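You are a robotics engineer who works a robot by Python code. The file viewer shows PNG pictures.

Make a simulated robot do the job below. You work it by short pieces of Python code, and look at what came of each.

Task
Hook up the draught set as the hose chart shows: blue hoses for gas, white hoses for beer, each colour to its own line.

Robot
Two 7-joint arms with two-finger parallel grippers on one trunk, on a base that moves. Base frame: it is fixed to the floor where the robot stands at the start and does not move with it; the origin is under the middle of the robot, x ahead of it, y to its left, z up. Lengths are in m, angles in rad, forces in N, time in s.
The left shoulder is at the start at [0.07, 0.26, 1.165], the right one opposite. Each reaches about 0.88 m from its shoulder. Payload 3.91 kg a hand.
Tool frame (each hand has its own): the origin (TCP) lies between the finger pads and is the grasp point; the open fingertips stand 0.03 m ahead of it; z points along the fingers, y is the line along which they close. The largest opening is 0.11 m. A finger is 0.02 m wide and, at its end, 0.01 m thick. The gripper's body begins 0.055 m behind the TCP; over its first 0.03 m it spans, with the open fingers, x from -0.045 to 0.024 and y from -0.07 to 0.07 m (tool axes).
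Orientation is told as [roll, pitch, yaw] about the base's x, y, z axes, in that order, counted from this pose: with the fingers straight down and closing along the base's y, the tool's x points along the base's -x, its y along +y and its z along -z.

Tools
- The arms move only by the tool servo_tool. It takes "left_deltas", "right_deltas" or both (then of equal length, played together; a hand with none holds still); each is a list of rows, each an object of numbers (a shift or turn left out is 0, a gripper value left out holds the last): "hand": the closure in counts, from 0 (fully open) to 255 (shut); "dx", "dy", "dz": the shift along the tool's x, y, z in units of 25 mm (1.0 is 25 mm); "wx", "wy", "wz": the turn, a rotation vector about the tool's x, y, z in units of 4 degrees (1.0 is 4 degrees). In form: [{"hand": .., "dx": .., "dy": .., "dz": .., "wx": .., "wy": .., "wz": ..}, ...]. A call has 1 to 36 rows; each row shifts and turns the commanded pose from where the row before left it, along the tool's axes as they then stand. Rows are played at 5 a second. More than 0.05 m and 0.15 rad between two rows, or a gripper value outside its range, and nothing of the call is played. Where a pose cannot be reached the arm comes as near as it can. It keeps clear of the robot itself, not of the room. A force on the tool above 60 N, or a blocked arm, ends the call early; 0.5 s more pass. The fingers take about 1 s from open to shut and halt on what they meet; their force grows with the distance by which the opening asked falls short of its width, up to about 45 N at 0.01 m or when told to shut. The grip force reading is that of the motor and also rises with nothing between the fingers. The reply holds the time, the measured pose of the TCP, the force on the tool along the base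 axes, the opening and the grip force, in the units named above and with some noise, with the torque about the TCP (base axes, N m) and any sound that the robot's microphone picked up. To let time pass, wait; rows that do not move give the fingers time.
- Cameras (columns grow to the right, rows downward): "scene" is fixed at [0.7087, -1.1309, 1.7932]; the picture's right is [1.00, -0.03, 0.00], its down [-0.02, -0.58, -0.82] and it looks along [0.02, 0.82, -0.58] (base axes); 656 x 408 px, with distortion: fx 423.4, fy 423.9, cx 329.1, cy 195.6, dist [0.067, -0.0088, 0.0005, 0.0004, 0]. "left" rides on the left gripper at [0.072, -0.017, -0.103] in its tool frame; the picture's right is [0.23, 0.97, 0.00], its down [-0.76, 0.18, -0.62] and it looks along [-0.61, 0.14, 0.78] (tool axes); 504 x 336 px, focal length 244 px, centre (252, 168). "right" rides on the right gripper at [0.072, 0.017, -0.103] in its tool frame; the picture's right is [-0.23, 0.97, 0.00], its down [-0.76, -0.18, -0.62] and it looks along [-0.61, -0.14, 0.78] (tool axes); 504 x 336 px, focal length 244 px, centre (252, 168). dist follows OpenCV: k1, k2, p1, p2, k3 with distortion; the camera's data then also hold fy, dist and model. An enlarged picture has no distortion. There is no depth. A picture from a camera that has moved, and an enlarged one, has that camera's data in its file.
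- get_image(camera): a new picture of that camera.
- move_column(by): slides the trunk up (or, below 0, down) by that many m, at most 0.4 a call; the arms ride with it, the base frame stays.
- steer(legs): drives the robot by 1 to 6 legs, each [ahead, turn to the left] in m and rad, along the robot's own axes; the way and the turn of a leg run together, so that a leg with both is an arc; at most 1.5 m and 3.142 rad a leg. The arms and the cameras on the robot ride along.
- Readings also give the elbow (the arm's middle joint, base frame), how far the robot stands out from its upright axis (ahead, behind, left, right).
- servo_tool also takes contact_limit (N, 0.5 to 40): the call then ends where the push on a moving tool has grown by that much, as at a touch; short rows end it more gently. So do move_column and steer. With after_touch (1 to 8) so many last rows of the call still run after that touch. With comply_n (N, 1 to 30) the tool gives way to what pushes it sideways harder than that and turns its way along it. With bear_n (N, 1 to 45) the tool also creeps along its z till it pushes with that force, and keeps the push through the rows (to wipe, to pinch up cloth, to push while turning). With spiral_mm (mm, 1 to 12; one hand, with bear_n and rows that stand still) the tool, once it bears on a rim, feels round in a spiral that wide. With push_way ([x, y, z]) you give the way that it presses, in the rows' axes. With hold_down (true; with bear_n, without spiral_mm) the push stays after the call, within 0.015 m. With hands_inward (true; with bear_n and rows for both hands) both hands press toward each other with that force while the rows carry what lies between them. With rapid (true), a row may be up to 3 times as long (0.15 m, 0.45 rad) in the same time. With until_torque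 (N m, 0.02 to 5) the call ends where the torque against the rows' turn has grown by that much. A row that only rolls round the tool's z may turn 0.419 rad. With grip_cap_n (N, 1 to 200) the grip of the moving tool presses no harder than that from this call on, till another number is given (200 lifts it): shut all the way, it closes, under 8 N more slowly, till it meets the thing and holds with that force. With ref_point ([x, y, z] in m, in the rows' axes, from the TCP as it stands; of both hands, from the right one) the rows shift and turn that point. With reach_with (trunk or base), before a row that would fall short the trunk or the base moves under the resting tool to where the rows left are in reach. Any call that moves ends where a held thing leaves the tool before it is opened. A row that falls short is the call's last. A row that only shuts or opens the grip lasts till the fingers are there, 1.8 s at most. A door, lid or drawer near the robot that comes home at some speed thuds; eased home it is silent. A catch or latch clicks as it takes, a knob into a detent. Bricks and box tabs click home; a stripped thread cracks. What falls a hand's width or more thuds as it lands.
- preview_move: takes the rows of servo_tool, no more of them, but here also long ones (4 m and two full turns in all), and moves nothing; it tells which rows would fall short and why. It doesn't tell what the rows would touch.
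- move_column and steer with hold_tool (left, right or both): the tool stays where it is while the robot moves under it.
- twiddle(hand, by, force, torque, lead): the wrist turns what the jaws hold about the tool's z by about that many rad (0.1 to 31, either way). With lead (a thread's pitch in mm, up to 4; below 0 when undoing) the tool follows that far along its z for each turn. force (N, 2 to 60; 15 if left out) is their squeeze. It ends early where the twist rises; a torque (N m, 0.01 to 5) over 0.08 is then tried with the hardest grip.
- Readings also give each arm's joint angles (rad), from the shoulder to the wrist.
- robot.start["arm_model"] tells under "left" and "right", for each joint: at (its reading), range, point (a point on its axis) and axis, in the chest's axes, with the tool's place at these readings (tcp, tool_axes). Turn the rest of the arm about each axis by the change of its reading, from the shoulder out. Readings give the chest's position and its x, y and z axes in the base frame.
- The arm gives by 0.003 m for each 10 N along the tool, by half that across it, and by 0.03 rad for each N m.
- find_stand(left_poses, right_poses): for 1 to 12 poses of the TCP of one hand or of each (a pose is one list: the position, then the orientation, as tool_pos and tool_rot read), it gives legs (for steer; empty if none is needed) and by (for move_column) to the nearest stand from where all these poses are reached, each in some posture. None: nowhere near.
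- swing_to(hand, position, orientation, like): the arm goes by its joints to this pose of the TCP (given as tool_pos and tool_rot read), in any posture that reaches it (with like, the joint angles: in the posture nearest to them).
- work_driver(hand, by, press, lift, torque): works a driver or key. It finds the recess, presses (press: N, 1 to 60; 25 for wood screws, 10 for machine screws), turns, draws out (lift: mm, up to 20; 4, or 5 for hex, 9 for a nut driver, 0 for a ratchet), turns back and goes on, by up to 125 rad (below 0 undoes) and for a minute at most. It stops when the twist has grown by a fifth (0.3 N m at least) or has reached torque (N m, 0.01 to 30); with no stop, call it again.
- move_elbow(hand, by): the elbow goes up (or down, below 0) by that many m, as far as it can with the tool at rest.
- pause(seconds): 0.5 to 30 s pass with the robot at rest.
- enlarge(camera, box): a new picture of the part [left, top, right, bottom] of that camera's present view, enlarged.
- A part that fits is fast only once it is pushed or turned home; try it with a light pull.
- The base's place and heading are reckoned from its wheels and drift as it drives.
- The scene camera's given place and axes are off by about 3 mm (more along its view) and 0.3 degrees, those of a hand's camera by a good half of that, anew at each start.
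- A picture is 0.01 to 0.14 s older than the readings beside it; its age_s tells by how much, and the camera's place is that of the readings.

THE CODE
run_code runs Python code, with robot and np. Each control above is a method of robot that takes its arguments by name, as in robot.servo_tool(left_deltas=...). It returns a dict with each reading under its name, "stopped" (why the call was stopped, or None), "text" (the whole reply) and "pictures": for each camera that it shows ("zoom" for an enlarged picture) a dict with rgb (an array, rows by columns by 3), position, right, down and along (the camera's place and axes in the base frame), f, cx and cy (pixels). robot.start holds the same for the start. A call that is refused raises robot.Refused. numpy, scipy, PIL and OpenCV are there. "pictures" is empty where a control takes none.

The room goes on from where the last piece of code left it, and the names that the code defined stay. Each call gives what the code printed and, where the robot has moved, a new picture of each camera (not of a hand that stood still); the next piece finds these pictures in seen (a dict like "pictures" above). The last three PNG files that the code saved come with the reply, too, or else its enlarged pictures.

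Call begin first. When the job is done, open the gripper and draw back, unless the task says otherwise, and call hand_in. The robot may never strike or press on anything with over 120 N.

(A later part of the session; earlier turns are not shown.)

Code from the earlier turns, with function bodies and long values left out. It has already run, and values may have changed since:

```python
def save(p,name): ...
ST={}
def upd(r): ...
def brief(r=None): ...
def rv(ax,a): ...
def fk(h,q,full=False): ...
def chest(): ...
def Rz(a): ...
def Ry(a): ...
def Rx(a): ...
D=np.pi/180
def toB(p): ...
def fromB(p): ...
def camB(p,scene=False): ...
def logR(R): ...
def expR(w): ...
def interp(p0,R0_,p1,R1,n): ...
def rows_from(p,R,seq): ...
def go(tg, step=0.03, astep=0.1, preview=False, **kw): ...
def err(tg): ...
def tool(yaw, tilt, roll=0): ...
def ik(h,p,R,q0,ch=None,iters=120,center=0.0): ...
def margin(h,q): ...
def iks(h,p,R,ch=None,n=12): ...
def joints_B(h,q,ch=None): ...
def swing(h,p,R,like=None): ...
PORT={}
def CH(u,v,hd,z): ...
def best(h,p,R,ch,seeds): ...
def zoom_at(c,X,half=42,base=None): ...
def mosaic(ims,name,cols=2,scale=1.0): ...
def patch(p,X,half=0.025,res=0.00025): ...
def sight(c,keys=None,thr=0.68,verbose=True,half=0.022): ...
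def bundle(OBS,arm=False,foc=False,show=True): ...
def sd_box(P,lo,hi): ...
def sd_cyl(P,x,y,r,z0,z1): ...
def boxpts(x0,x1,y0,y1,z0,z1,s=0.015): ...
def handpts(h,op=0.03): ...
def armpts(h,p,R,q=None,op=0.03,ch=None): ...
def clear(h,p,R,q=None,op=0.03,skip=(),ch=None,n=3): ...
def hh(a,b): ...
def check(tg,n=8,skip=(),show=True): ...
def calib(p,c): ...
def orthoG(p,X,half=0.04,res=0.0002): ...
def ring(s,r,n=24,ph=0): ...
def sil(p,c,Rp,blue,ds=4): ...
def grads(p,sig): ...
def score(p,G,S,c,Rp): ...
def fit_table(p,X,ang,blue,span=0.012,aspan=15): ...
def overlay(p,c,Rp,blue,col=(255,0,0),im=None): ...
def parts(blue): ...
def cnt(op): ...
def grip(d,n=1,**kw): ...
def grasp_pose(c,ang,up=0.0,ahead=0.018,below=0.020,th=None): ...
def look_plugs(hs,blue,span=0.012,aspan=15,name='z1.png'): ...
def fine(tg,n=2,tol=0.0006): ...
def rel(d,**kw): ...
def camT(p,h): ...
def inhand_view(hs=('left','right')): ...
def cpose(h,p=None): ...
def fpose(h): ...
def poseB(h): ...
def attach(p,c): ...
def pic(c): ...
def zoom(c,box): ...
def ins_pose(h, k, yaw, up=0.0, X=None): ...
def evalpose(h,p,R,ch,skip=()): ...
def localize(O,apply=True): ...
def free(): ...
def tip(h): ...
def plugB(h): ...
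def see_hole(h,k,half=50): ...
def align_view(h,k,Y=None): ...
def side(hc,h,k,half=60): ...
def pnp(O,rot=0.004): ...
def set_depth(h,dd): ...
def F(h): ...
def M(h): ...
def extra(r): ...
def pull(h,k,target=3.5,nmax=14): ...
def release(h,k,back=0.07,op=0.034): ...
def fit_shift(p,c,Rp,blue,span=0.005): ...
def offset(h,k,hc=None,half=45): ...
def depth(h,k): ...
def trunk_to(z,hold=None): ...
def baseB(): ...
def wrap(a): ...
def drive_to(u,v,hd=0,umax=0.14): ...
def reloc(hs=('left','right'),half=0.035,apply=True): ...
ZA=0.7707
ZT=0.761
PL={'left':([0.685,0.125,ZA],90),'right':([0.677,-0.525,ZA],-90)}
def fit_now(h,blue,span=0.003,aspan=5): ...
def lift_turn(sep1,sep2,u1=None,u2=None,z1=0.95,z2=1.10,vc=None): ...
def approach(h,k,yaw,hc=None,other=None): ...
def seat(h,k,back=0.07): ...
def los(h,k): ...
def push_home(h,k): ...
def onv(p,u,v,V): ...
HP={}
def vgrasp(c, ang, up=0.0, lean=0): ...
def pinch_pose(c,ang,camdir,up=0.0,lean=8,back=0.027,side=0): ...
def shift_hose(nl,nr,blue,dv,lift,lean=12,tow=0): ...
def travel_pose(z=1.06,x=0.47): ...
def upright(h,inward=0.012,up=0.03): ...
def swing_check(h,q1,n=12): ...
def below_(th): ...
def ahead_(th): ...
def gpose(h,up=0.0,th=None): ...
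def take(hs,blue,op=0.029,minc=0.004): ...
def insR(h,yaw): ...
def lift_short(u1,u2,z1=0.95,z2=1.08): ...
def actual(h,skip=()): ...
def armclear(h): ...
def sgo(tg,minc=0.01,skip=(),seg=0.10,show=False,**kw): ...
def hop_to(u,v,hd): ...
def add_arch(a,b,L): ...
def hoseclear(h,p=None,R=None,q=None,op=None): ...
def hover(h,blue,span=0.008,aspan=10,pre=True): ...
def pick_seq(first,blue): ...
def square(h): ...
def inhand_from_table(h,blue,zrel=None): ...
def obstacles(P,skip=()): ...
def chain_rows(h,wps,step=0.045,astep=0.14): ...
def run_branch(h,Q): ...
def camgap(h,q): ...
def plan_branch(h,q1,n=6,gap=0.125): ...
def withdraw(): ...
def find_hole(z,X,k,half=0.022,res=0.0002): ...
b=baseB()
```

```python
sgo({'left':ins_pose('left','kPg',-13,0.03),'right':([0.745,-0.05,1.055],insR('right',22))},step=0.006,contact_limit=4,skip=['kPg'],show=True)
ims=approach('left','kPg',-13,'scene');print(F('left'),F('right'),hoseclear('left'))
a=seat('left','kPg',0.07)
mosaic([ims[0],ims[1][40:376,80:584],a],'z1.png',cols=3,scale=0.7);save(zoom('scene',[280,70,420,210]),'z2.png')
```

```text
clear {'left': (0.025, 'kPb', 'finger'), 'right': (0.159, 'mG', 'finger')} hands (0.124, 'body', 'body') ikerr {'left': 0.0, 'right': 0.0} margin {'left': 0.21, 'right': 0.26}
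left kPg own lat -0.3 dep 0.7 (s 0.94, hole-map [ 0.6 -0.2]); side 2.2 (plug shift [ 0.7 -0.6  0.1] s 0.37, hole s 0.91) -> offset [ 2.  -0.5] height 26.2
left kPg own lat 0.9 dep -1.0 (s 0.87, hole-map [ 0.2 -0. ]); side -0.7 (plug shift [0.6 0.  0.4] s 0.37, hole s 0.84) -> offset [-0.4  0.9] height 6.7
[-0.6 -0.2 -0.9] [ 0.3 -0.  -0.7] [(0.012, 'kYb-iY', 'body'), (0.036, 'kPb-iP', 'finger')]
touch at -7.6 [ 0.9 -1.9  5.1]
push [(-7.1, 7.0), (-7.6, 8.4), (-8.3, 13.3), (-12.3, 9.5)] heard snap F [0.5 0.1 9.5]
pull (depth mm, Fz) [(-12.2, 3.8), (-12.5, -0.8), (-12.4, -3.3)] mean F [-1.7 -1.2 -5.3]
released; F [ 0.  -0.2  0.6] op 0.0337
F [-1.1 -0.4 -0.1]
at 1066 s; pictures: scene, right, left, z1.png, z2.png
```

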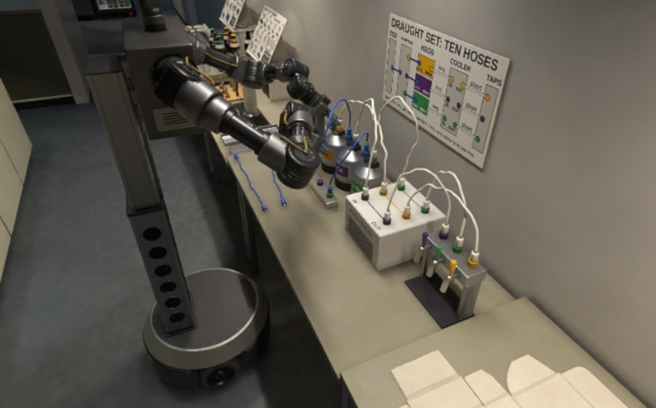

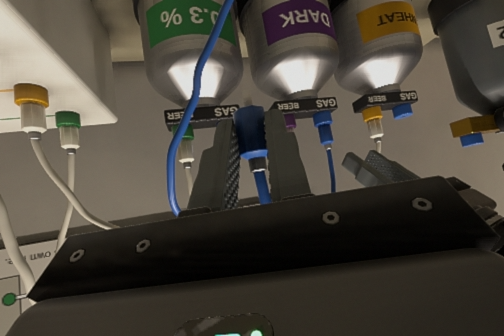

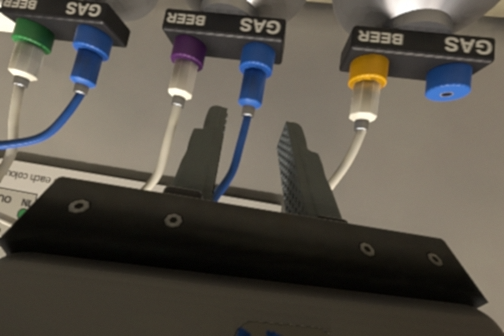

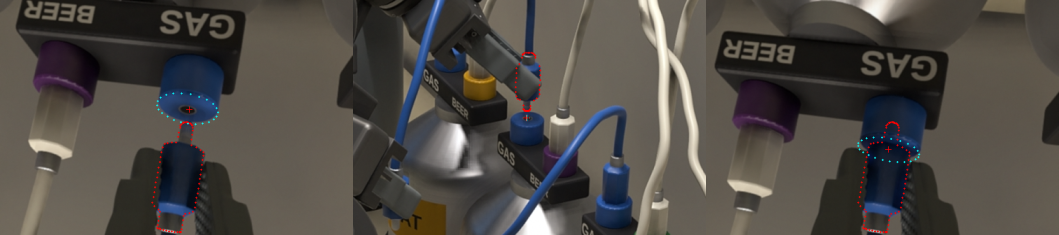

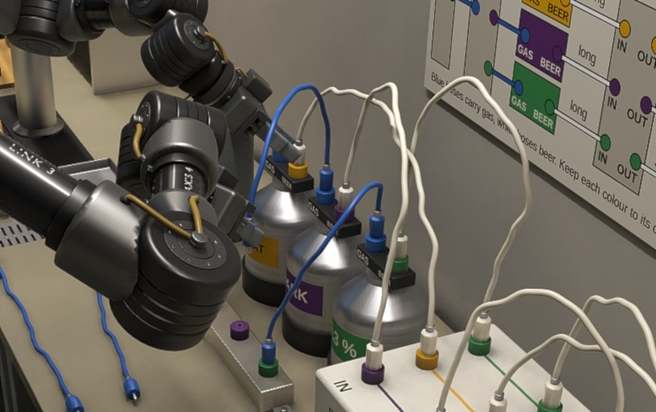

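```python
rel({'left':[-0.06,0.09,0]},step=0.01,contact_limit=4)
sgo({'left':([0.77,0.30,1.05],tool(-55,40))});grip({'left':0.10})
sgo({'left':([0.74,0.31,0.93],tool(-68,35))},show=True)
sgo({'right':([0.745,0.075,0.99],insR('right',12))},step=0.012,astep=0.06,show=True);print(F('right'),hoseclear('right'))
sgo({'right':ins_pose('right','mP',10,0.07,X=PORT['mP']+[-0.005,0,0])},step=0.01,astep=0.06);print(F('right'),armclear('right'),hoseclear('right'))
ims=approach('right','mP',10,'left');print(F('right'),armclear('right'))
a=seat('right','mP',0.08);add_arch('kPg','mP',0.41)
mosaic(ims+[a],'z1.png',cols=3,scale=0.7)
```

```text
clear {'left': (0.073, 'co2b', 'finger')} hands (0.251, 'body', 'body') ikerr {'left': 0.0} margin {'left': 0.47}
clear {'right': (0.112, 'mG', 'finger')} hands (0.149, 'body', 'body') ikerr {'right': 0.0} margin {'right': 0.21}
[-0.5 -0.2 -0.9] [(0.082, 'kGg-mG', 'body'), (0.175, 'kPb-iP', 'elbow')]
[-0.3  0.4 -0.4] (0.204, 'iP', 'elbow') [(0.042, 'kGg-mG', 'body'), (0.153, 'kPb-iP', 'elbow')]
right mP own lat 0.0 dep -0.3 (s 0.86, hole-map [1.2 0.3]); side -1.2 (plug shift [ 1.1 -0.4 -1.3] s 0.27, hole s 0.71) -> offset [1.  0.1] height 25.2
right mP own lat 0.8 dep 0.0 (s 0.72, hole-map [-0.2  0.1]); side -0.8 (plug shift [ 1.   0.4 -1. ] s 0.33, hole s 0.58) [side unused] -> offset [0.  0.8] height 7.4
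[ 0.3 -0.9  0.6] (0.156, 'mG', 'j5')
STOPPED stopped in row 13 (right hand): the force on the tool changed by as much as was asked; the commanded pose now lies on the row's line, as far along as the tool got
touch at -6.3 [ 1.4  0.4 -1.6]
push [(-6.0, 2.7), (-7.1, 7.7), (-7.8, 9.2), (-8.9, 13.2), (-12.8, 9.2)] heard snap F [-0.6 -2.2  9.2]
pull (depth mm, Fz) [(-12.1, 1.4), (-11.7, -3.4)] mean F [-0.2  0.2 -3.1]
released; F [-0.   0.4 -0.5] op 0.0335
F [-0.7  0.1  0.1]
at 1100 s; pictures: scene, right, left, z1.png
```

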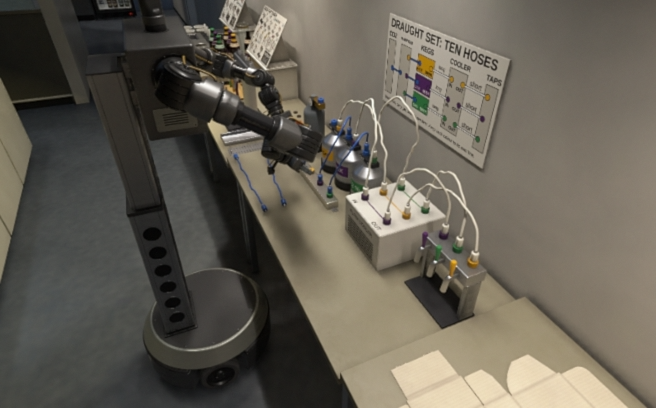

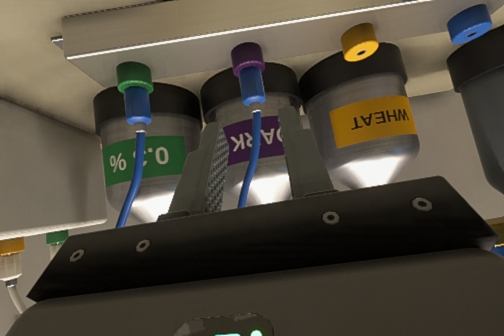

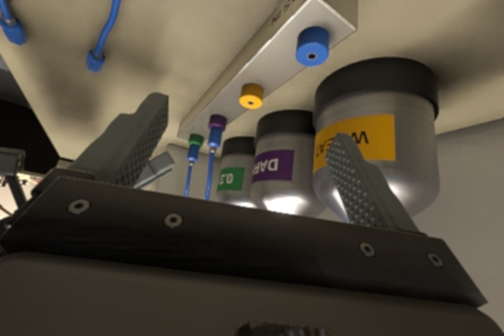

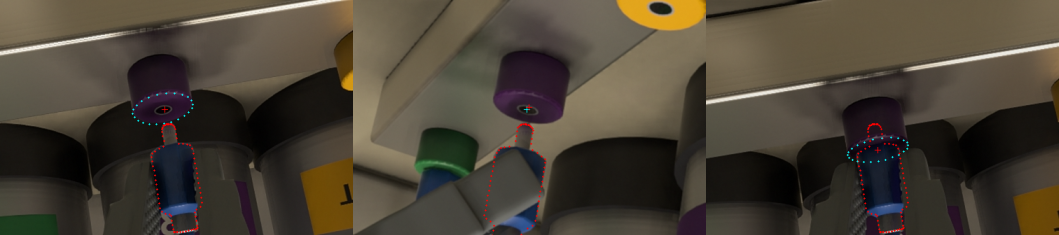

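```python
grip({'left':0.034})
sgo({'left':([0.71,0.34,1.02],tool(-50,38)),'right':([0.71,0.02,1.0],tool(35,45))},step=0.015,show=True);print(hoseclear('right'))
trunk_to(1.43);upd(robot.steer(legs=[[-0.11,0]]))
b=baseB();sgo({'left':([b[0]+0.48,b[1]+0.22,1.10],tool(-45,35)),'right':([b[0]+0.48,b[1]-0.22,1.10],tool(45,35))})
drive_to(0.20,0.275)
save(zoom('scene',[280,70,500,250]),'z2.png')
reloc();print(baseB())
sgo({'left':([0.67,0.54,0.95],tool(-90,10)),'right':([0.62,0.04,0.95],tool(90,0))});upd(robot.pause(seconds=0.5))
PL['left']=(np.array([0.681,0.505,ZA]),81);PL['right']=(np.array([0.63,0.05,ZA]),-90)
look_plugs(['left','right'],1,0.018,15)
```

```text
clear {'left': (0.093, 'co2b', 'body'), 'right': (0.049, 'mP', 'finger')} hands (0.153, 'body', 'body') ikerr {'left': 0.0, 'right': 0.0} margin {'left': 0.34, 'right': 0.34}
[(0.071, 'kGg-mG', 'finger'), (0.093, 'kPg-mP', 'finger')]
drove [[0.0, -1.61], [-0.14, 0.0], [0.0, 1.63], [0.06, 0.0]] None [0.1952 0.2692 2.3015]
left co2(-2.2,3.1) kYg(-4.4,6.7) mB(-1.0,2.6) mY(-0.7,2.7)
right kYg(-2.7,1.8) mB(-0.8,3.4)
localize shift mm [ 1.  -3.   0.3] deg -0.25 res mm [0.5 1.3 0.3 0.2 0.5 0.7]
[0.1968 0.2712 1.7645]
left [0.6827 0.509  0.7707] 85.0 0.43
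right [0.6274 0.0573 0.7707] -97.6 0.42
at 1125 s; pictures: scene, right, left, z2.png, z1.png
```

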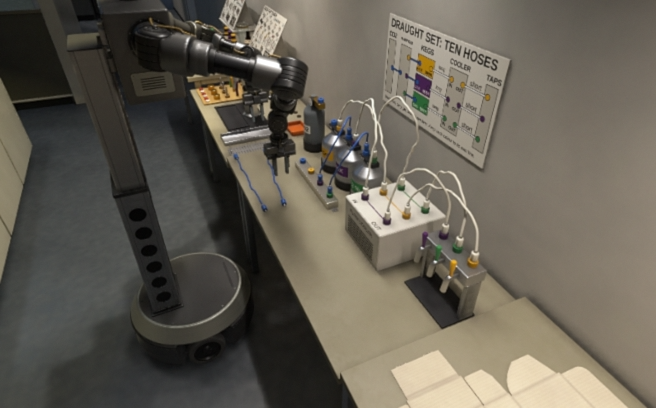

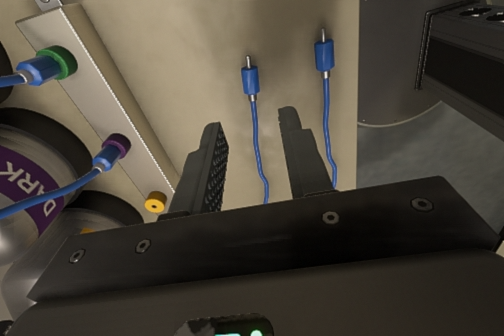

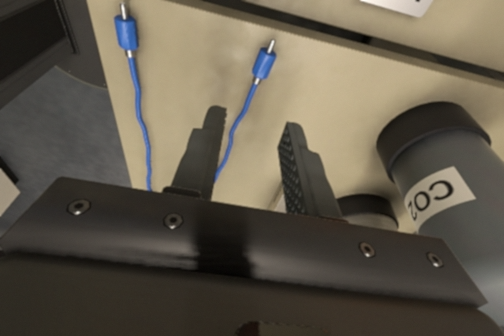

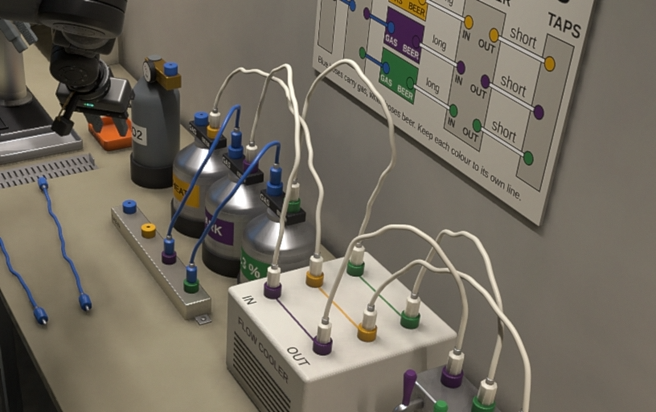

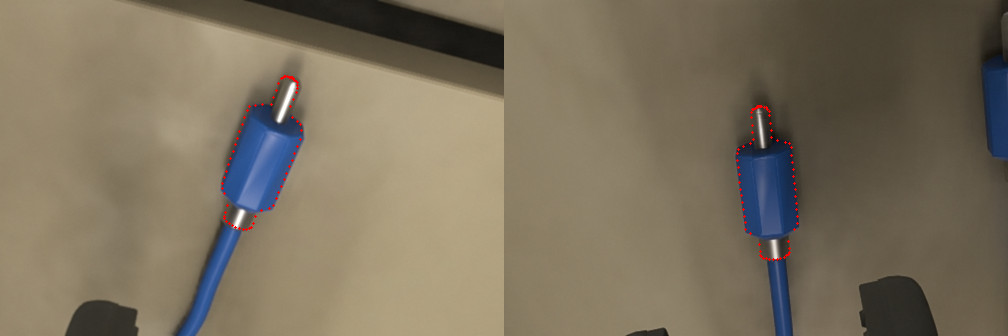

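```python
pick_seq('right',1)
lift_short(0.63,0.67,0.93,1.09);print(ST['left_joint angles'],ST['right_joint angles'])
_ob4=obstacles
def obstacles(P,skip=()):
    o=_ob4(P,skip);o['co2b']=np.min([sd_cyl(P,0.925,0.435,0.056,ZT,0.975),sd_cyl(P,0.925,0.435,0.035,0.97,1.0),sd_box(P,[0.908,0.354,0.998],[0.949,0.47,1.034]),sd_box(P,[0.893,0.41,0.995],[0.91,0.457,1.042])],0);return o
for y in(-8,0,5,10): print(y,clear('left',*ins_pose('left','kYg',y,-0.013),None,0.034,['kYg']),hoseclear('left',*ins_pose('left','kYg',y,-0.013),None,0.034)[0])
b=baseB()
for u in(b[0],0.26):
    ch=CH(u,b[1],b[2],1.35);print(u,[evalpose('left',*ins_pose('left','kYg',y,-0.013),ch,['kYg'])[:2] for y in(0,5)],[evalpose('right',*ins_pose('right','mY',y,-0.013),ch,['mY'])[:2] for y in(0,10)])
```

```text
right theta 49 hover fit [0.6255 0.0582 0.7707] -97.1 0.58
STOPPED stopped in row 11 (right hand): the force on the tool changed by as much as was asked; the commanded pose now lies on the row's line, as far along as the tool got
right touch z off mm -0.4 plug [0.6263 0.0583 0.7707] -97.0 scores 0.59 0.56 lateral [-0.3  0.4] ang err 0.2
right in hand [-0.0021  0.      0.028 ] [0.7553 0.0045 0.6553] 0.44
opening 0.0175 44.8
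left theta 45 hover fit [0.6824 0.507  0.7707] 83.4 0.59
STOPPED stopped in row 11 (left hand): the force on the tool changed by as much as was asked; the commanded pose now lies on the row's line, as far along as the tool got
left touch z off mm -1.7 plug [0.6823 0.5063 0.7707] 83.4 scores 0.59 0.6 lateral [0.2 2. ] ang err 0.1
left in hand [-0.0017  0.0004  0.0278] [ 0.708  -0.0008  0.7062] 0.45
opening 0.0176 44.7
[0.819, 0.827, -1.14, 2.142, -0.798, -0.571, 1.417] [0.843, 0.913, -1.314, 2.203, -0.511, -0.623, 1.342]
-8 [(0.018, 'kYb', 'finger'), (0.021, 'co2b', 'body'), (0.024, 'co2', 'body')] (0.031, 'kYb-iY', 'finger')
0 [(0.017, 'kYb', 'finger'), (0.026, 'kegY', 'finger'), (0.031, 'co2b', 'body')] (0.027, 'kYb-iY', 'finger')
5 [(0.014, 'kYb', 'finger'), (0.026, 'kegY', 'finger'), (0.036, 'co2b', 'body')] (0.021, 'kYb-iY', 'body')
10 [(0.012, 'kYb', 'finger'), (0.026, 'kegY', 'finger'), (0.043, 'co2b', 'body')] (0.015, 'kYb-iY', 'body')
0.19675339851068646 [(0.36, (0.023, 'kYb', 'finger')), (0.33, (0.021, 'kYb', 'finger'))] [(0.74, (0.021, 'man', 'finger')), (0.8, (0.021, 'man', 'finger'))]
0.26 [(0.44, (0.023, 'kYb', 'finger')), (0.4, (0.021, 'kYb', 'finger'))] [(0.73, (0.021, 'man', 'finger')), (0.84, (0.021, 'man', 'finger'))]
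at 1166 s; pictures: scene, right, left, z1.png
```

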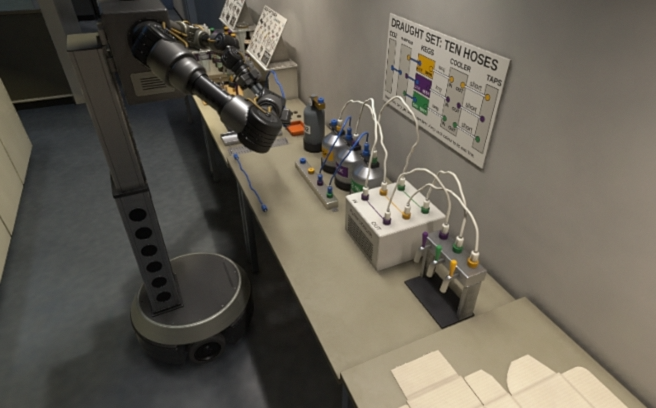

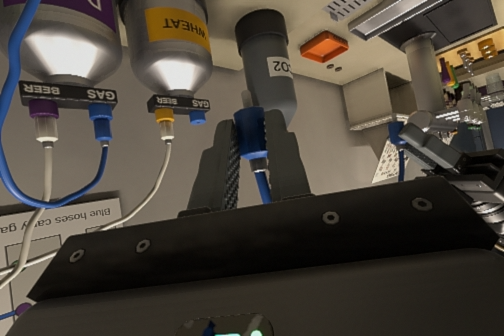

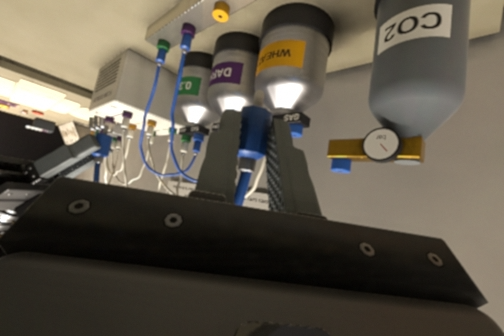

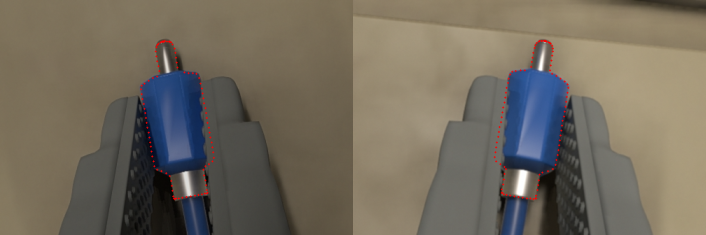

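```python
upd(robot.steer(legs=[[0,-7*D],[0.05,0]]));print(baseB(),hoseclear('right'))
sgo({'left':ins_pose('left','kYg',-2,0.04,X=PORT['kYg']+[-0.10,0.0,0]),'right':([0.72,0.065,1.05],insR('right',25))},step=0.012,astep=0.06,show=True)
trunk_to(1.37,'both');reloc();print(hoseclear('left'),hoseclear('right'),F('left'),F('right'),ST['left_joint angles'],ST['right_joint angles'])
sgo({'left':ins_pose('left','kYg',-2,0.03),'right':([0.745,0.085,1.055],insR('right',22))},step=0.006,contact_limit=4,skip=['kYg'],show=True)
ims=approach('left','kYg',-2,'scene');print(F('left'),F('right'),hoseclear('left'),actual('left',['kYg']))
mosaic([ims[0],ims[1][40:376,80:584],zoom_at('right',PORT['kYg']+[-0.02,0.04,0.04],half=90)],'z1.png',cols=3,scale=0.7)
```

```text
[ 0.2454  0.265  -5.0537] [(0.101, 'kPg-mP', 'finger'), (0.134, 'kGg-mG', 'finger')]
clear {'left': (0.083, 'co2b', 'finger'), 'right': (0.159, 'mP', 'finger')} hands (0.105, 'body', 'body') ikerr {'left': 0.0, 'right': 0.0} margin {'left': 0.02, 'right': 0.32}
left co2(-0.9,-0.5)
right kYg(-4.8,-3.7)
too few
[(0.101, 'kYb-iY', 'finger'), (0.114, 'kPg-mP', 'body')] [(0.075, 'kPg-mP', 'finger'), (0.101, 'kGg-mG', 'finger')] [ 0.2  1.  -0.6] [-0.4  0.5  0.3] [0.559, -0.089, -0.401, 1.768, -1.377, -1.778, 1.789] [0.902, 0.833, -1.304, 2.253, -0.653, -0.946, 1.717]
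clear {'left': (0.027, 'kYb', 'finger'), 'right': (0.156, 'mP', 'finger')} hands (0.104, 'body', 'body') ikerr {'left': 0.0, 'right': 0.0} margin {'left': 0.08, 'right': 0.27}
left kYg own lat -1.8 dep 1.0 (s 0.96, hole-map [-0.8  0.6]); side 1.1 (plug shift [ 1.5 -1.5  0.5] s 0.41, hole s 0.91) -> offset [ 0.6 -1.7] height 24.9
left kYg own lat 0.0 dep -0.2 (s 0.91, hole-map [0. 1.]); side -0.0 (plug shift [ 1.7 -1.7  0.5] s 0.42, hole s 0.87) -> offset [-0.1  0. ] height 8.0
[-0.9 -0.8  0.3] [ 0.4 -0.2 -0.6] [(0.038, 'kYb-iY', 'finger'), (0.085, 'kPg-mP', 'body')] [(0.026, 'kYb', 'finger'), (0.042, 'co2', 'body'), (0.042, 'co2b', 'body')]
at 1185 s; pictures: scene, right, left, z1.png
```

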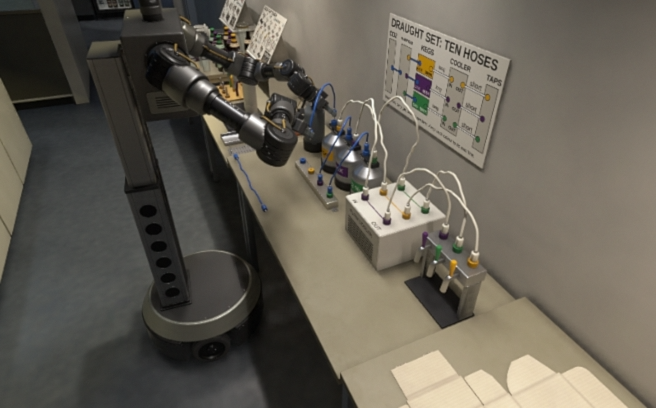

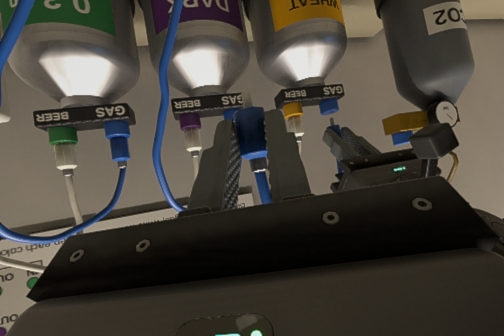

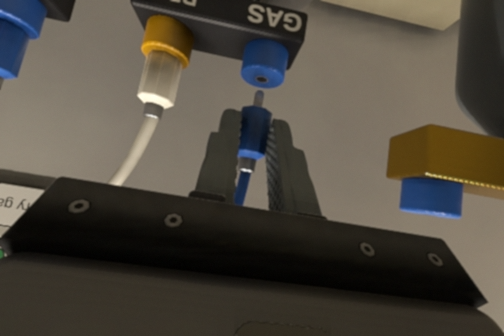

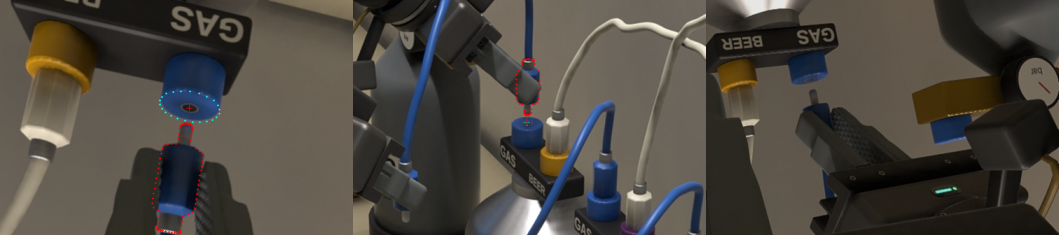

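```python
p,R=poseB('left');print(ST['left_joint angles'])
pv=robot.preview_move(left_deltas=chain_rows('left',[(p+[0,0,-0.025],R),(p+[0,0,-0.02]-R[:,2]*0.07,R)],step=0.01))['text'];print(pv)
if 'every row' in pv:
    a=seat('left','kYg',0.07);mosaic([a],'z1.png',cols=1,scale=0.6);print(ST['left_joint angles'])
```

```text
[0.929, 0.192, -0.99, 1.428, -0.808, -1.288, 1.801]
every row is in reach
touch at -7.5 [1.6 0.3 4.9]
push [(-8.8, 6.6), (-9.1, 8.8), (-10.4, 11.3), (-13.2, 10.0)] heard snap F [-0.1 -0.8 10. ]
pull (depth mm, Fz) [(-12.7, 4.3), (-12.8, -2.2), (-12.5, -4.3)] mean F [-2.  -1.6 -4.2]
released; F [-0.3  0.6  0.2] op 0.0338
F [-0.1 -0.7  0.1]
[0.731, 0.079, -0.632, 1.637, -1.082, -1.566, 1.756]
at 1198 s; pictures: scene, left, z1.png
```

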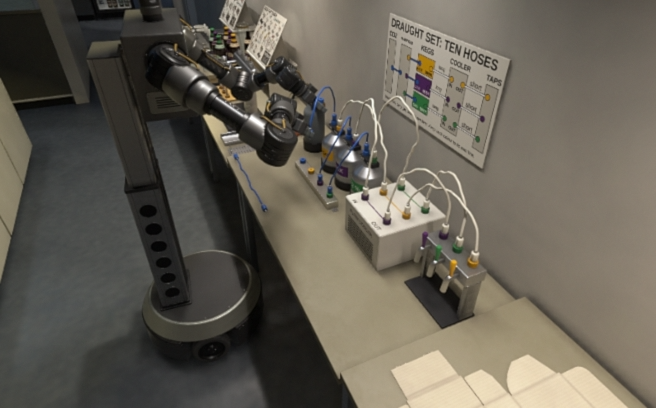

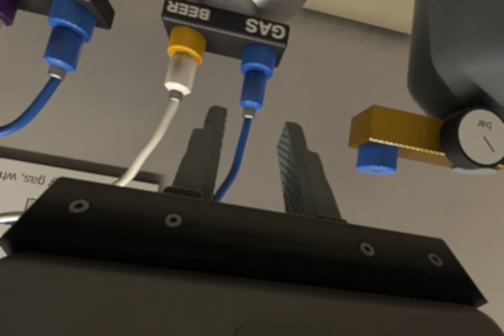

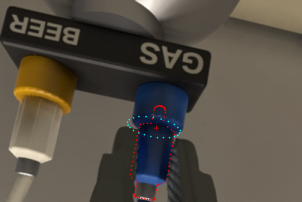

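```python
upd(robot.move_elbow(hand='left',by=0.1))
sgo({'left':([0.81,0.33,1.07],tool(-15,48))},step=0.01,contact_limit=4,show=True)
sgo({'left':([0.75,0.41,1.04],tool(-55,42))},show=True);grip({'left':0.10})
sgo({'left':([0.73,0.41,0.93],tool(-68,35))},show=True)
sgo({'right':([0.745,0.175,0.99],insR('right',10))},step=0.012,astep=0.06,show=True);print(F('right'),hoseclear('right'))
sgo({'right':ins_pose('right','mY',6,0.07,X=PORT['mY']+[-0.005,0,0])},step=0.01,astep=0.06);print(F('right'),armclear('right'),hoseclear('right'))
ims=approach('right','mY',6,'left');print(F('right'),armclear('right'))
a=seat('right','mY',0.08);add_arch('kYg','mY',0.41)
mosaic(ims+[a],'z1.png',cols=3,scale=0.7)
```

```text
clear {'left': (0.041, 'kYg', 'finger')} hands (0.098, 'body', 'body') ikerr {'left': 0.0} margin {'left': 0.02}
clear {'left': (0.07, 'co2b', 'finger')} hands (0.146, 'body', 'body') ikerr {'left': 0.016} margin {'left': 0.02}
clear {'left': (0.07, 'co2b', 'finger')} hands (0.146, 'body', 'body') ikerr {'left': 0.016} margin {'left': 0.02}
Traceback (most recent call last):
  File "code128", line 4, in <module>
    sgo({'left':([0.75,0.41,1.04],tool(-55,42))},show=True);grip({'left':0.10})
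    ~~~^^^^^^^^^^^^^^^^^^^^^^^^^^^^^^^^^^^^^^^^^^^^^^^^^^^^
  File "code78", line 11, in sgo
    check(tg,skip=skip);raise RuntimeError('not played: clearance %.3f; %s'%(c,pv))
                        ^^^^^^^^^^^^^^^^^^^^^^^^^^^^^^^^^^^^^^^^^^^^^^^^^^^^^^^^^^^
RuntimeError: not played: clearance 0.070; left hand would fall short: row 8 (row 8: the arm would meet the robot's body; short by 0.008 m and 0.052 rad; another posture of the arm reaches the last pose; with reach_with the robot looks for a place from which the rows are in reach)
at 1202 s; pictures: scene, left
```

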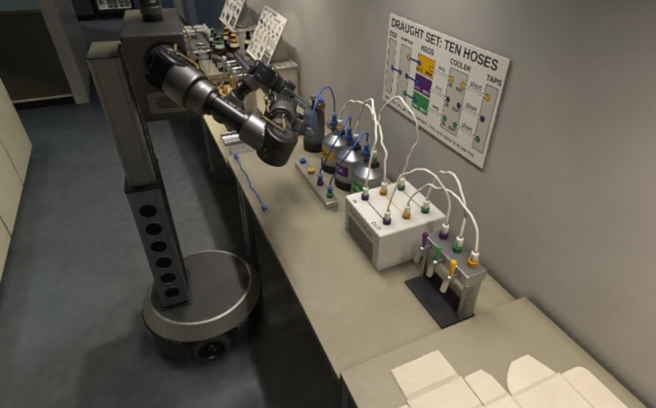

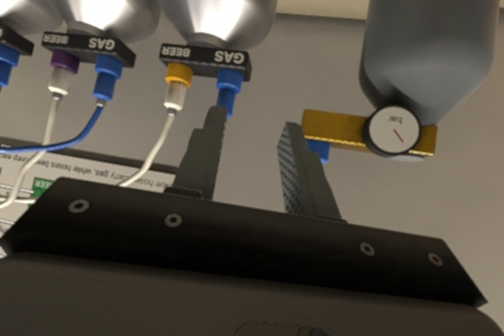

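```python
print(ST['left_joint angles'],armclear('left'))
W=[([0.79,0.39,1.08],tool(-25,75)),([0.76,0.42,1.06],tool(-60,65)),([0.75,0.41,1.0],tool(-62,40)),([0.73,0.41,0.93],tool(-68,35))]
pv=robot.preview_move(left_deltas=chain_rows('left',W))['text'];print(pv)
if 'every row' in pv:
    for w in W: sgo({'left':w},show=True);print(ST['left_joint angles'],armclear('left'))
    grip({'left':0.10})
```

```text
[0.375, -0.093, -0.07, 2.026, -1.391, -1.559, 1.295] (0.186, 'co2b', 'j5')
every row is in reach
clear {'left': (0.068, 'co2b', 'finger')} hands (0.144, 'body', 'body') ikerr {'left': 0.0} margin {'left': 0.1}
[0.689, 0.789, -1.518, 2.18, 0.787, -0.81, 0.597] (0.104, 'tower', 'elbow')
clear {'left': (0.039, 'tower', 'elbow')} hands (0.204, 'body', 'body') ikerr {'left': 0.0} margin {'left': 0.33}
raising elbow left (0.038, 'tower', 'elbow')
[1.548, 0.934, -2.473, 2.072, 0.454, -0.166, 1.201] (0.083, 'tower', 'elbow')
clear {'left': (0.087, 'co2b', 'body')} hands (0.238, 'body', 'body') ikerr {'left': 0.0} margin {'left': 0.02}
[1.534, 0.836, -2.211, 2.044, -0.229, -0.312, 1.461] (0.108, 'tower', 'elbow')
clear {'left': (0.077, 'co2b', 'body')} hands (0.243, 'body', 'body') ikerr {'left': 0.0} margin {'left': 0.31}
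[1.36, 0.771, -2.161, 1.934, -0.271, -0.304, 1.325] (0.11, 'tower', 'elbow')
at 1211 s; pictures: scene, left
```

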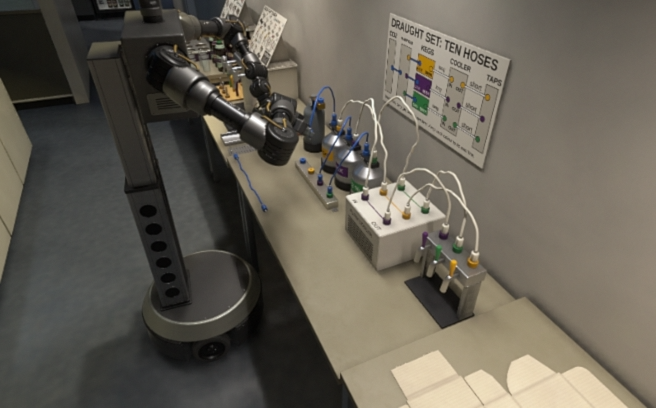

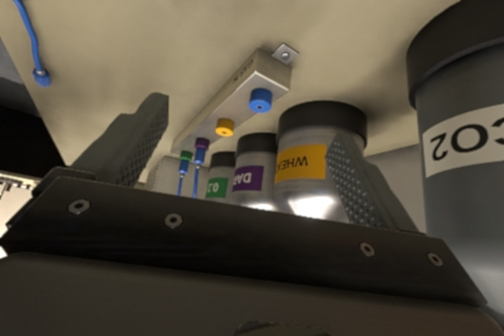

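```python
sgo({'right':([0.745,0.175,0.99],insR('right',10))},step=0.012,astep=0.06,show=True);print(F('right'),hoseclear('right'))
sgo({'right':ins_pose('right','mY',6,0.07,X=PORT['mY']+[-0.005,0,0])},step=0.01,astep=0.06);print(F('right'),armclear('right'),hoseclear('right'))
ims=approach('right','mY',6,'left');print(F('right'),armclear('right'))
a=seat('right','mY',0.08);add_arch('kYg','mY',0.41)
mosaic(ims+[a],'z1.png',cols=3,scale=0.7)
```

```text
clear {'right': (0.113, 'mP', 'finger')} hands (0.144, 'body', 'body') ikerr {'right': 0.0} margin {'right': 0.33}
[-0.4  0.5 -0.4] [(0.079, 'kPg-mP', 'finger'), (0.146, 'kGg-mG', 'body')]
[-0.3 -0.7 -0.3] (0.196, 'mP', 'j5') [(0.049, 'kPg-mP', 'body'), (0.133, 'kGg-mG', 'body')]
right mY own lat -1.1 dep 0.3 (s 0.95, hole-map [-0.4  0.3]); side -1.0 (plug shift [-1.  -1.4 -1.8] s 0.26, hole s 0.93) -> offset [ 1.4 -1.1] height 25.1
right mY own lat 0.5 dep 0.8 (s 0.88, hole-map [-2.2  0.9]); side -1.2 (plug shift [-1.   0.3 -0.8] s 0.36, hole s 0.86) -> offset [1.1 0.4] height 7.2
[-0.2  0.9 -0.5] (0.153, 'mP', 'j5')
STOPPED stopped in row 12 (right hand): the force on the tool changed by as much as was asked; the commanded pose now lies on the row's line, as far along as the tool got
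touch at -6.5 [ 0.1 -0.4  0.5]
push [(-5.9, 5.8), (-6.6, 8.6), (-6.9, 11.2), (-7.3, 12.9), (-11.7, 10.0)] heard snap F [ 0.4  0.6 10. ]
pull (depth mm, Fz) [(-12.2, 0.7), (-12.0, -2.0), (-12.5, -4.0)] mean F [-1.7  1.5 -6.1]
released; F [-0.4  0.2  0.3] op 0.0336
F [ 0.7 -0.5  0.1]
at 1235 s; pictures: scene, right, z1.png
```

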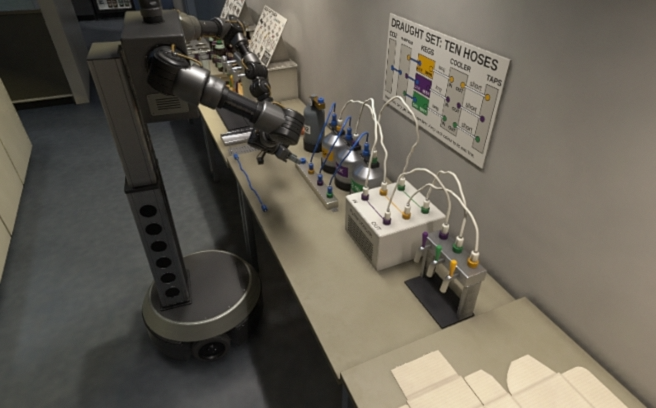

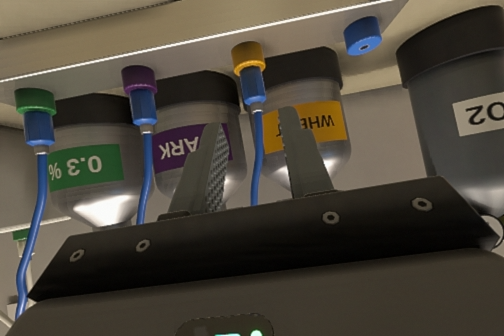

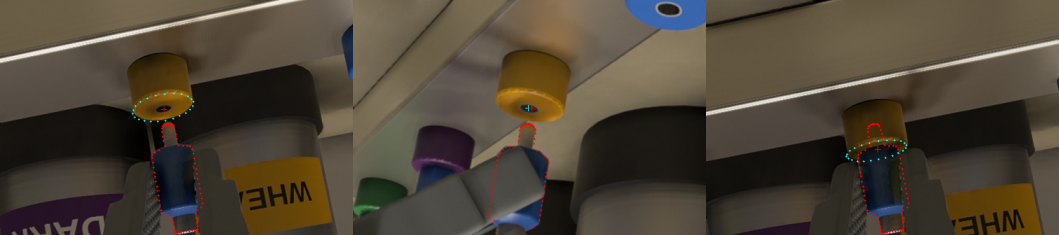

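```python
grip({'left':0.034})
sgo({'left':([0.72,0.44,1.02],tool(-50,38)),'right':([0.71,0.12,1.0],tool(35,45))},step=0.015,show=True);print(hoseclear('right'))
trunk_to(1.43);b=baseB();upd(robot.steer(legs=[[-(b[0]-0.085),0],[0,-b[2]*D]]));print(baseB())
b=baseB();sgo({'left':([b[0]+0.48,b[1]+0.22,1.10],tool(-45,35)),'right':([b[0]+0.48,b[1]-0.22,1.10],tool(45,35))})
reloc()
sgo({'left':([0.53,0.53,0.95],tool(-90,0)),'right':([0.54,0.02,0.95],tool(90,5))});upd(robot.pause(seconds=0.5))
PL['left']=(np.array([0.522,0.503,ZA]),92);PL['right']=HP['H5R']
look_plugs(['left','right'],1,0.018,15)
```

```text
clear {'left': (0.082, 'tower', 'elbow'), 'right': (0.052, 'mY', 'finger')} hands (0.146, 'body', 'body') ikerr {'left': 0.0, 'right': 0.0} margin {'left': 0.28, 'right': 0.21}
[(0.065, 'kPg-mP', 'finger'), (0.095, 'kYg-mY', 'finger')]
[ 0.0901  0.2802 -0.2408]
left mB(-0.3,-2.9)
right co2(-1.9,-4.9) mB(-0.5,-2.6)
localize shift mm [0.3 2.9 0.1] deg 0.27 res mm [0.2 0.3 0.2]
left [0.5355 0.5044 0.7707] 93.1 0.47
right [0.5428 0.0493 0.7707] -89.2 0.49
at 1251 s; pictures: scene, right, left, z1.png
```

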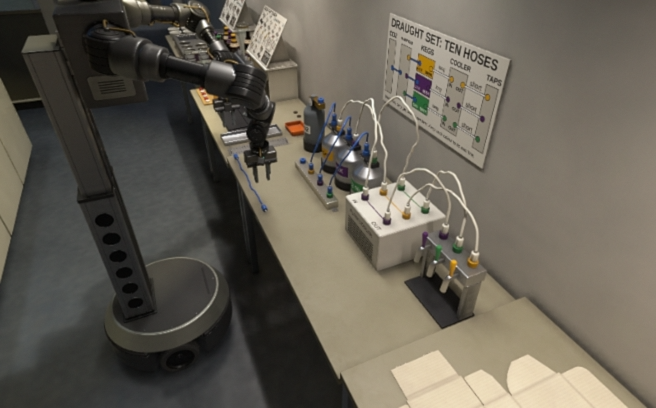

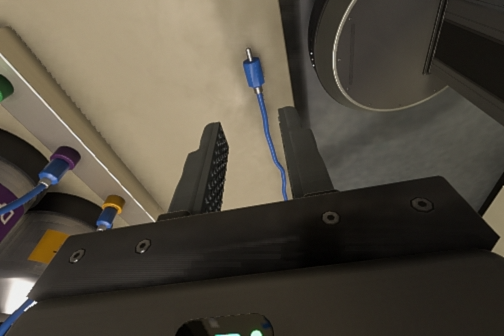

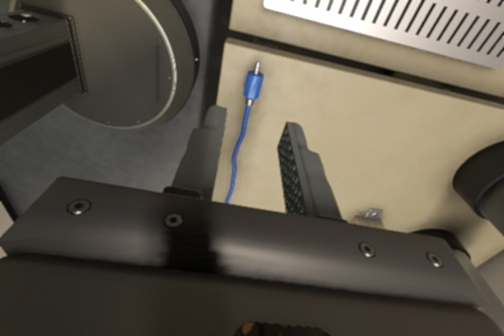

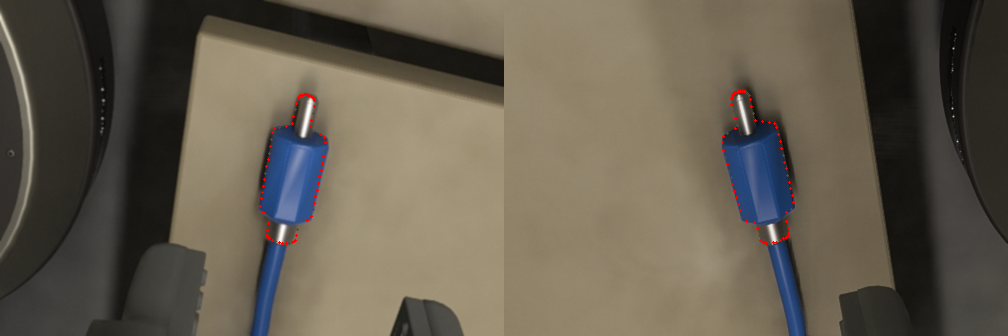

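```python
pick_seq('left',1)
lift_short(0.55,0.57,0.93,1.10);print(ST['left_joint angles'],ST['right_joint angles'])
for y in(0,-15,-30): print(y,clear('left',*ins_pose('left','co2',y,-0.013),None,0.034,['co2']),hoseclear('left',*ins_pose('left','co2',y,-0.013),None,0.034)[0])
b=baseB()
for u,hd in((0.22,0),(0.22,8),(0.27,5)):
    ch=CH(u,b[1],hd,1.40);print(u,hd,[evalpose('left',*ins_pose('left','co2',y,-0.013),ch,['co2'])[:2] for y in(-10,-25)],[evalpose('right',*ins_pose('right','mB',y,-0.013),ch,['mB'])[:2] for y in(3,12)])
```

```text
left theta 47 hover fit [0.5366 0.5035 0.7707] 90.8 0.56
STOPPED stopped in row 11 (left hand): the force on the tool changed by as much as was asked; the commanded pose now lies on the row's line, as far along as the tool got
left touch z off mm -1.7 plug [0.5371 0.5036 0.7707] 90.7 scores 0.57 0.6 lateral [-0.8 -0.2] ang err 0.2
left in hand [-0.0019  0.0016  0.0276] [ 0.7264 -0.1459  0.6716] 0.37
opening 0.0174 45.2
right theta 45 hover fit [0.5424 0.0536 0.7707] -89.2 0.56
STOPPED stopped in row 11 (right hand): the force on the tool changed by as much as was asked; the commanded pose now lies on the row's line, as far along as the tool got
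right touch z off mm -1.3 plug [0.5431 0.055  0.7707] -89.1 scores 0.61 0.58 lateral [ 0.4 -1. ] ang err 0.2
right in hand [-0.002  -0.0012  0.0277] [0.7076 0.0705 0.7031] 0.41
opening 0.0174 44.5
[0.78, 0.843, -1.082, 2.162, -0.778, -0.579, 1.41] [0.857, 0.84, -1.161, 2.171, -0.801, -0.597, 1.478]
0 [(0.019, 'co2b', 'finger'), (0.066, 'kYg', 'finger'), (0.108, 'kegY', 'finger')] (0.066, 'kYg-mY', 'body')
-15 [(0.019, 'co2b', 'finger'), (0.067, 'kYg', 'finger'), (0.11, 'kegY', 'finger')] (0.076, 'kYg-mY', 'finger')
-30 [(0.019, 'co2b', 'finger'), (0.07, 'kYg', 'finger'), (0.113, 'kegY', 'finger')] (0.078, 'kYg-mY', 'finger')
0.22 0 [(0.69, (0.019, 'co2b', 'finger')), (0.74, (0.019, 'co2b', 'finger'))] [(0.48, (0.022, 'man', 'finger')), (0.53, (0.022, 'man', 'finger'))]
0.22 8 [(0.57, (0.019, 'co2b', 'finger')), (0.65, (0.019, 'co2b', 'finger'))] [(0.62, (0.022, 'man', 'finger')), (0.68, (0.022, 'man', 'finger'))]
0.27 5 [(0.61, (0.019, 'co2b', 'finger')), (0.71, (0.019, 'co2b', 'finger'))] [(0.59, (0.022, 'man', 'finger')), (0.65, (0.022, 'man', 'finger'))]
at 1294 s; pictures: scene, right, left, z1.png
```

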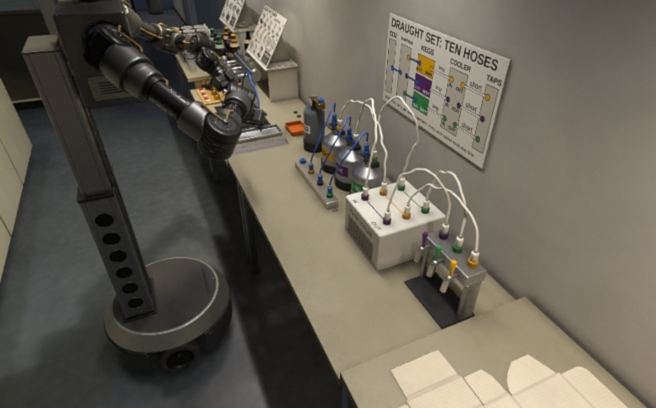

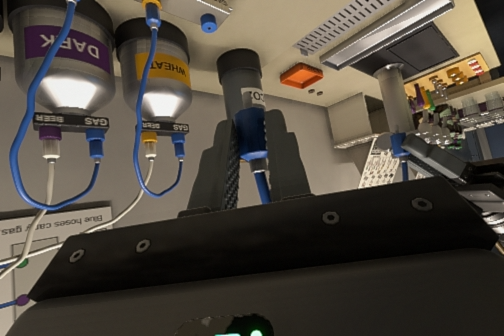

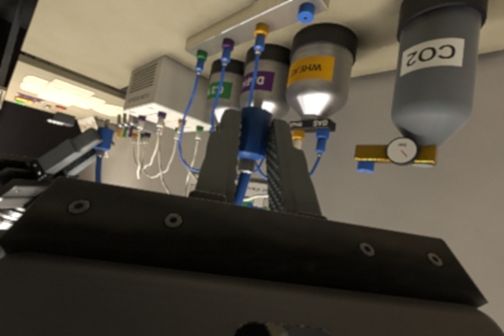

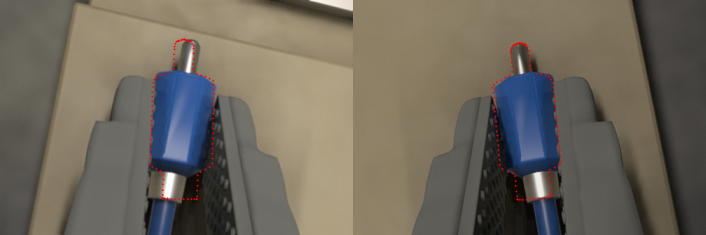

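```python
iv=inhand_view()
sgo({'left':([0.59,0.42,1.13],insR('left',-35)),'right':([0.57,0.15,1.09],insR('right',35))},step=0.012,astep=0.06)
upd(robot.steer(legs=[[0.14,0],[0,3*D]]));print(baseB(),hoseclear('right'));reloc()
sgo({'left':ins_pose('left','co2',-18,0.045,X=PORT['co2']+[-0.08,0.02,0]),'right':([0.725,0.175,1.08],insR('right',25))},step=0.012,astep=0.06,show=True)
trunk_to(1.40,'both');print(hoseclear('left'),hoseclear('right'),ST['left_joint angles'],ST['right_joint angles'],armclear('left'))
sgo({'left':ins_pose('left','co2',-18,0.03),'right':([0.745,0.19,1.09],insR('right',22))},step=0.006,contact_limit=4,skip=['co2'],show=True)
ims=approach('left','co2',-18,'scene');print(F('left'),F('right'),hoseclear('left'),actual('left',['co2']))
mosaic(iv+[ims[0],ims[1][40:376,80:584]],'z1.png',cols=2,scale=0.7)
```

```text
[0.2327 0.2849 2.8367] [(0.086, 'kYg-mY', 'finger'), (0.117, 'kPg-mP', 'finger')]
left 
right 
too few
clear {'left': (0.08, 'tower', 'elbow'), 'right': (0.184, 'mY', 'finger')} hands (0.133, 'body', 'body') ikerr {'left': 0.0, 'right': 0.0} margin {'left': 0.32, 'right': 0.3}
[(0.138, 'kYg-mY', 'finger'), (0.206, 'kYb-iY', 'finger')] [(0.081, 'kYg-mY', 'finger'), (0.106, 'kPg-mP', 'finger')] [1.124, 0.438, -1.122, 1.895, -1.271, -0.944, 2.206] [1.035, 0.579, -1.314, 2.262, -1.367, -1.1, 2.525] (0.149, 'tower', 'elbow')
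clear {'left': (0.058, 'co2b', 'finger'), 'right': (0.165, 'kYb', 'finger')} hands (0.129, 'body', 'body') ikerr {'left': 0.0, 'right': 0.0} margin {'left': 0.24, 'right': 0.02}
left co2 own lat -2.5 dep 0.2 (s 0.99, hole-map [0.9 1.7]); side 3.0 (plug shift [ 2.6 -1.9  0.7] s 0.44, hole s 0.94) -> offset [ 1.7 -2.9] height 25.3
left co2 own lat 0.8 dep -2.8 (s 0.96, hole-map [1.8 2.2]); side 0.3 (plug shift [ 3.  -2.7  0.6] s 0.46, hole s 0.90) -> offset [0.2 0.8] height 8.2
[-0.6  0.5 -0.6] [0.8 0.  0.2] [(0.09, 'kYg-mY', 'finger'), (0.153, 'kYb-iY', 'finger')] [(0.039, 'co2b', 'finger'), (0.086, 'kYg', 'finger'), (0.134, 'kegY', 'finger')]
at 1311 s; pictures: scene, right, left, z1.png
```

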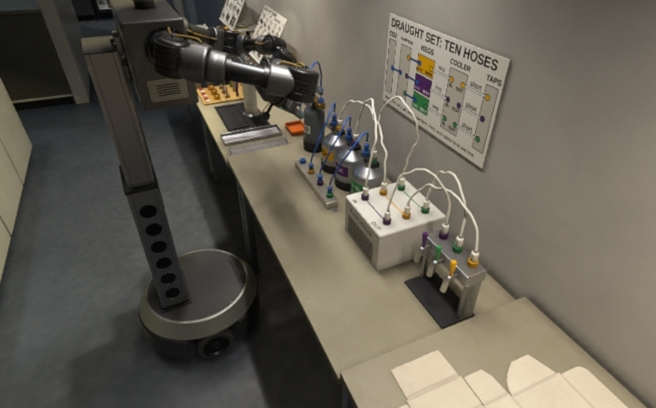

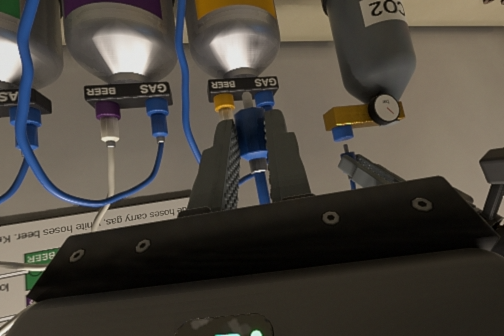

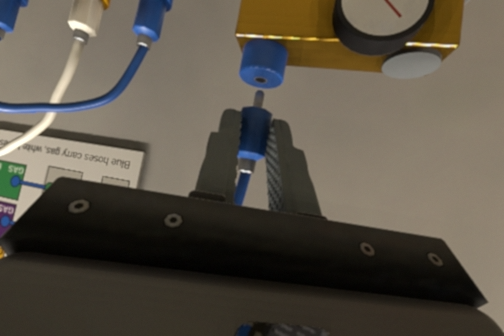

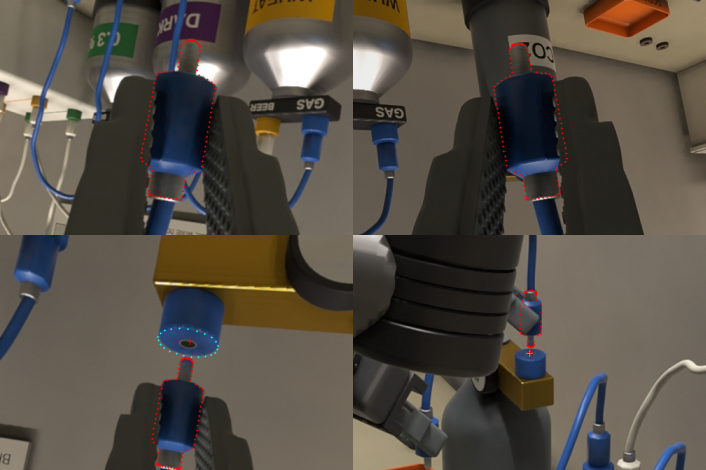

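```python
p,R=poseB('left')
pv=robot.preview_move(left_deltas=chain_rows('left',[(p+[0,0,-0.025],R),(p+[0,0,-0.02]-R[:,2]*0.07,R)],step=0.01))['text'];print(pv)
if 'every row' in pv:
    a=seat('left','co2',0.07);print(ST['left_joint angles'],ST['right_joint angles'])
    mosaic([a,zoom('scene',[280,70,400,170])],'z1.png',scale=0.7)
```

```text
every row is in reach
STOPPED stopped in row 13 (left hand): the force on the tool changed by as much as was asked; the commanded pose now lies on the row's line, as far along as the tool got
touch at -5.4 [0.4 0.1 1.1]
push [(-5.7, 4.4), (-7.9, 7.3), (-8.3, 9.5), (-8.8, 11.4), (-11.4, 9.8)] heard snap F [ 0.3 -0.3  9.8]
pull (depth mm, Fz) [(-12.0, 3.4), (-11.1, -2.1), (-11.0, -4.0)] mean F [-2.4  0.  -5.5]
released; F [-0.9  0.2  0. ] op 0.0334
F [ 0.3 -0.8  0.4]
[1.075, 0.424, -1.087, 1.77, -1.094, -0.932, 1.962] [1.34, 0.494, -1.682, 2.196, -1.23, -1.054, 2.754]
at 1326 s; pictures: scene, left, z1.png
```

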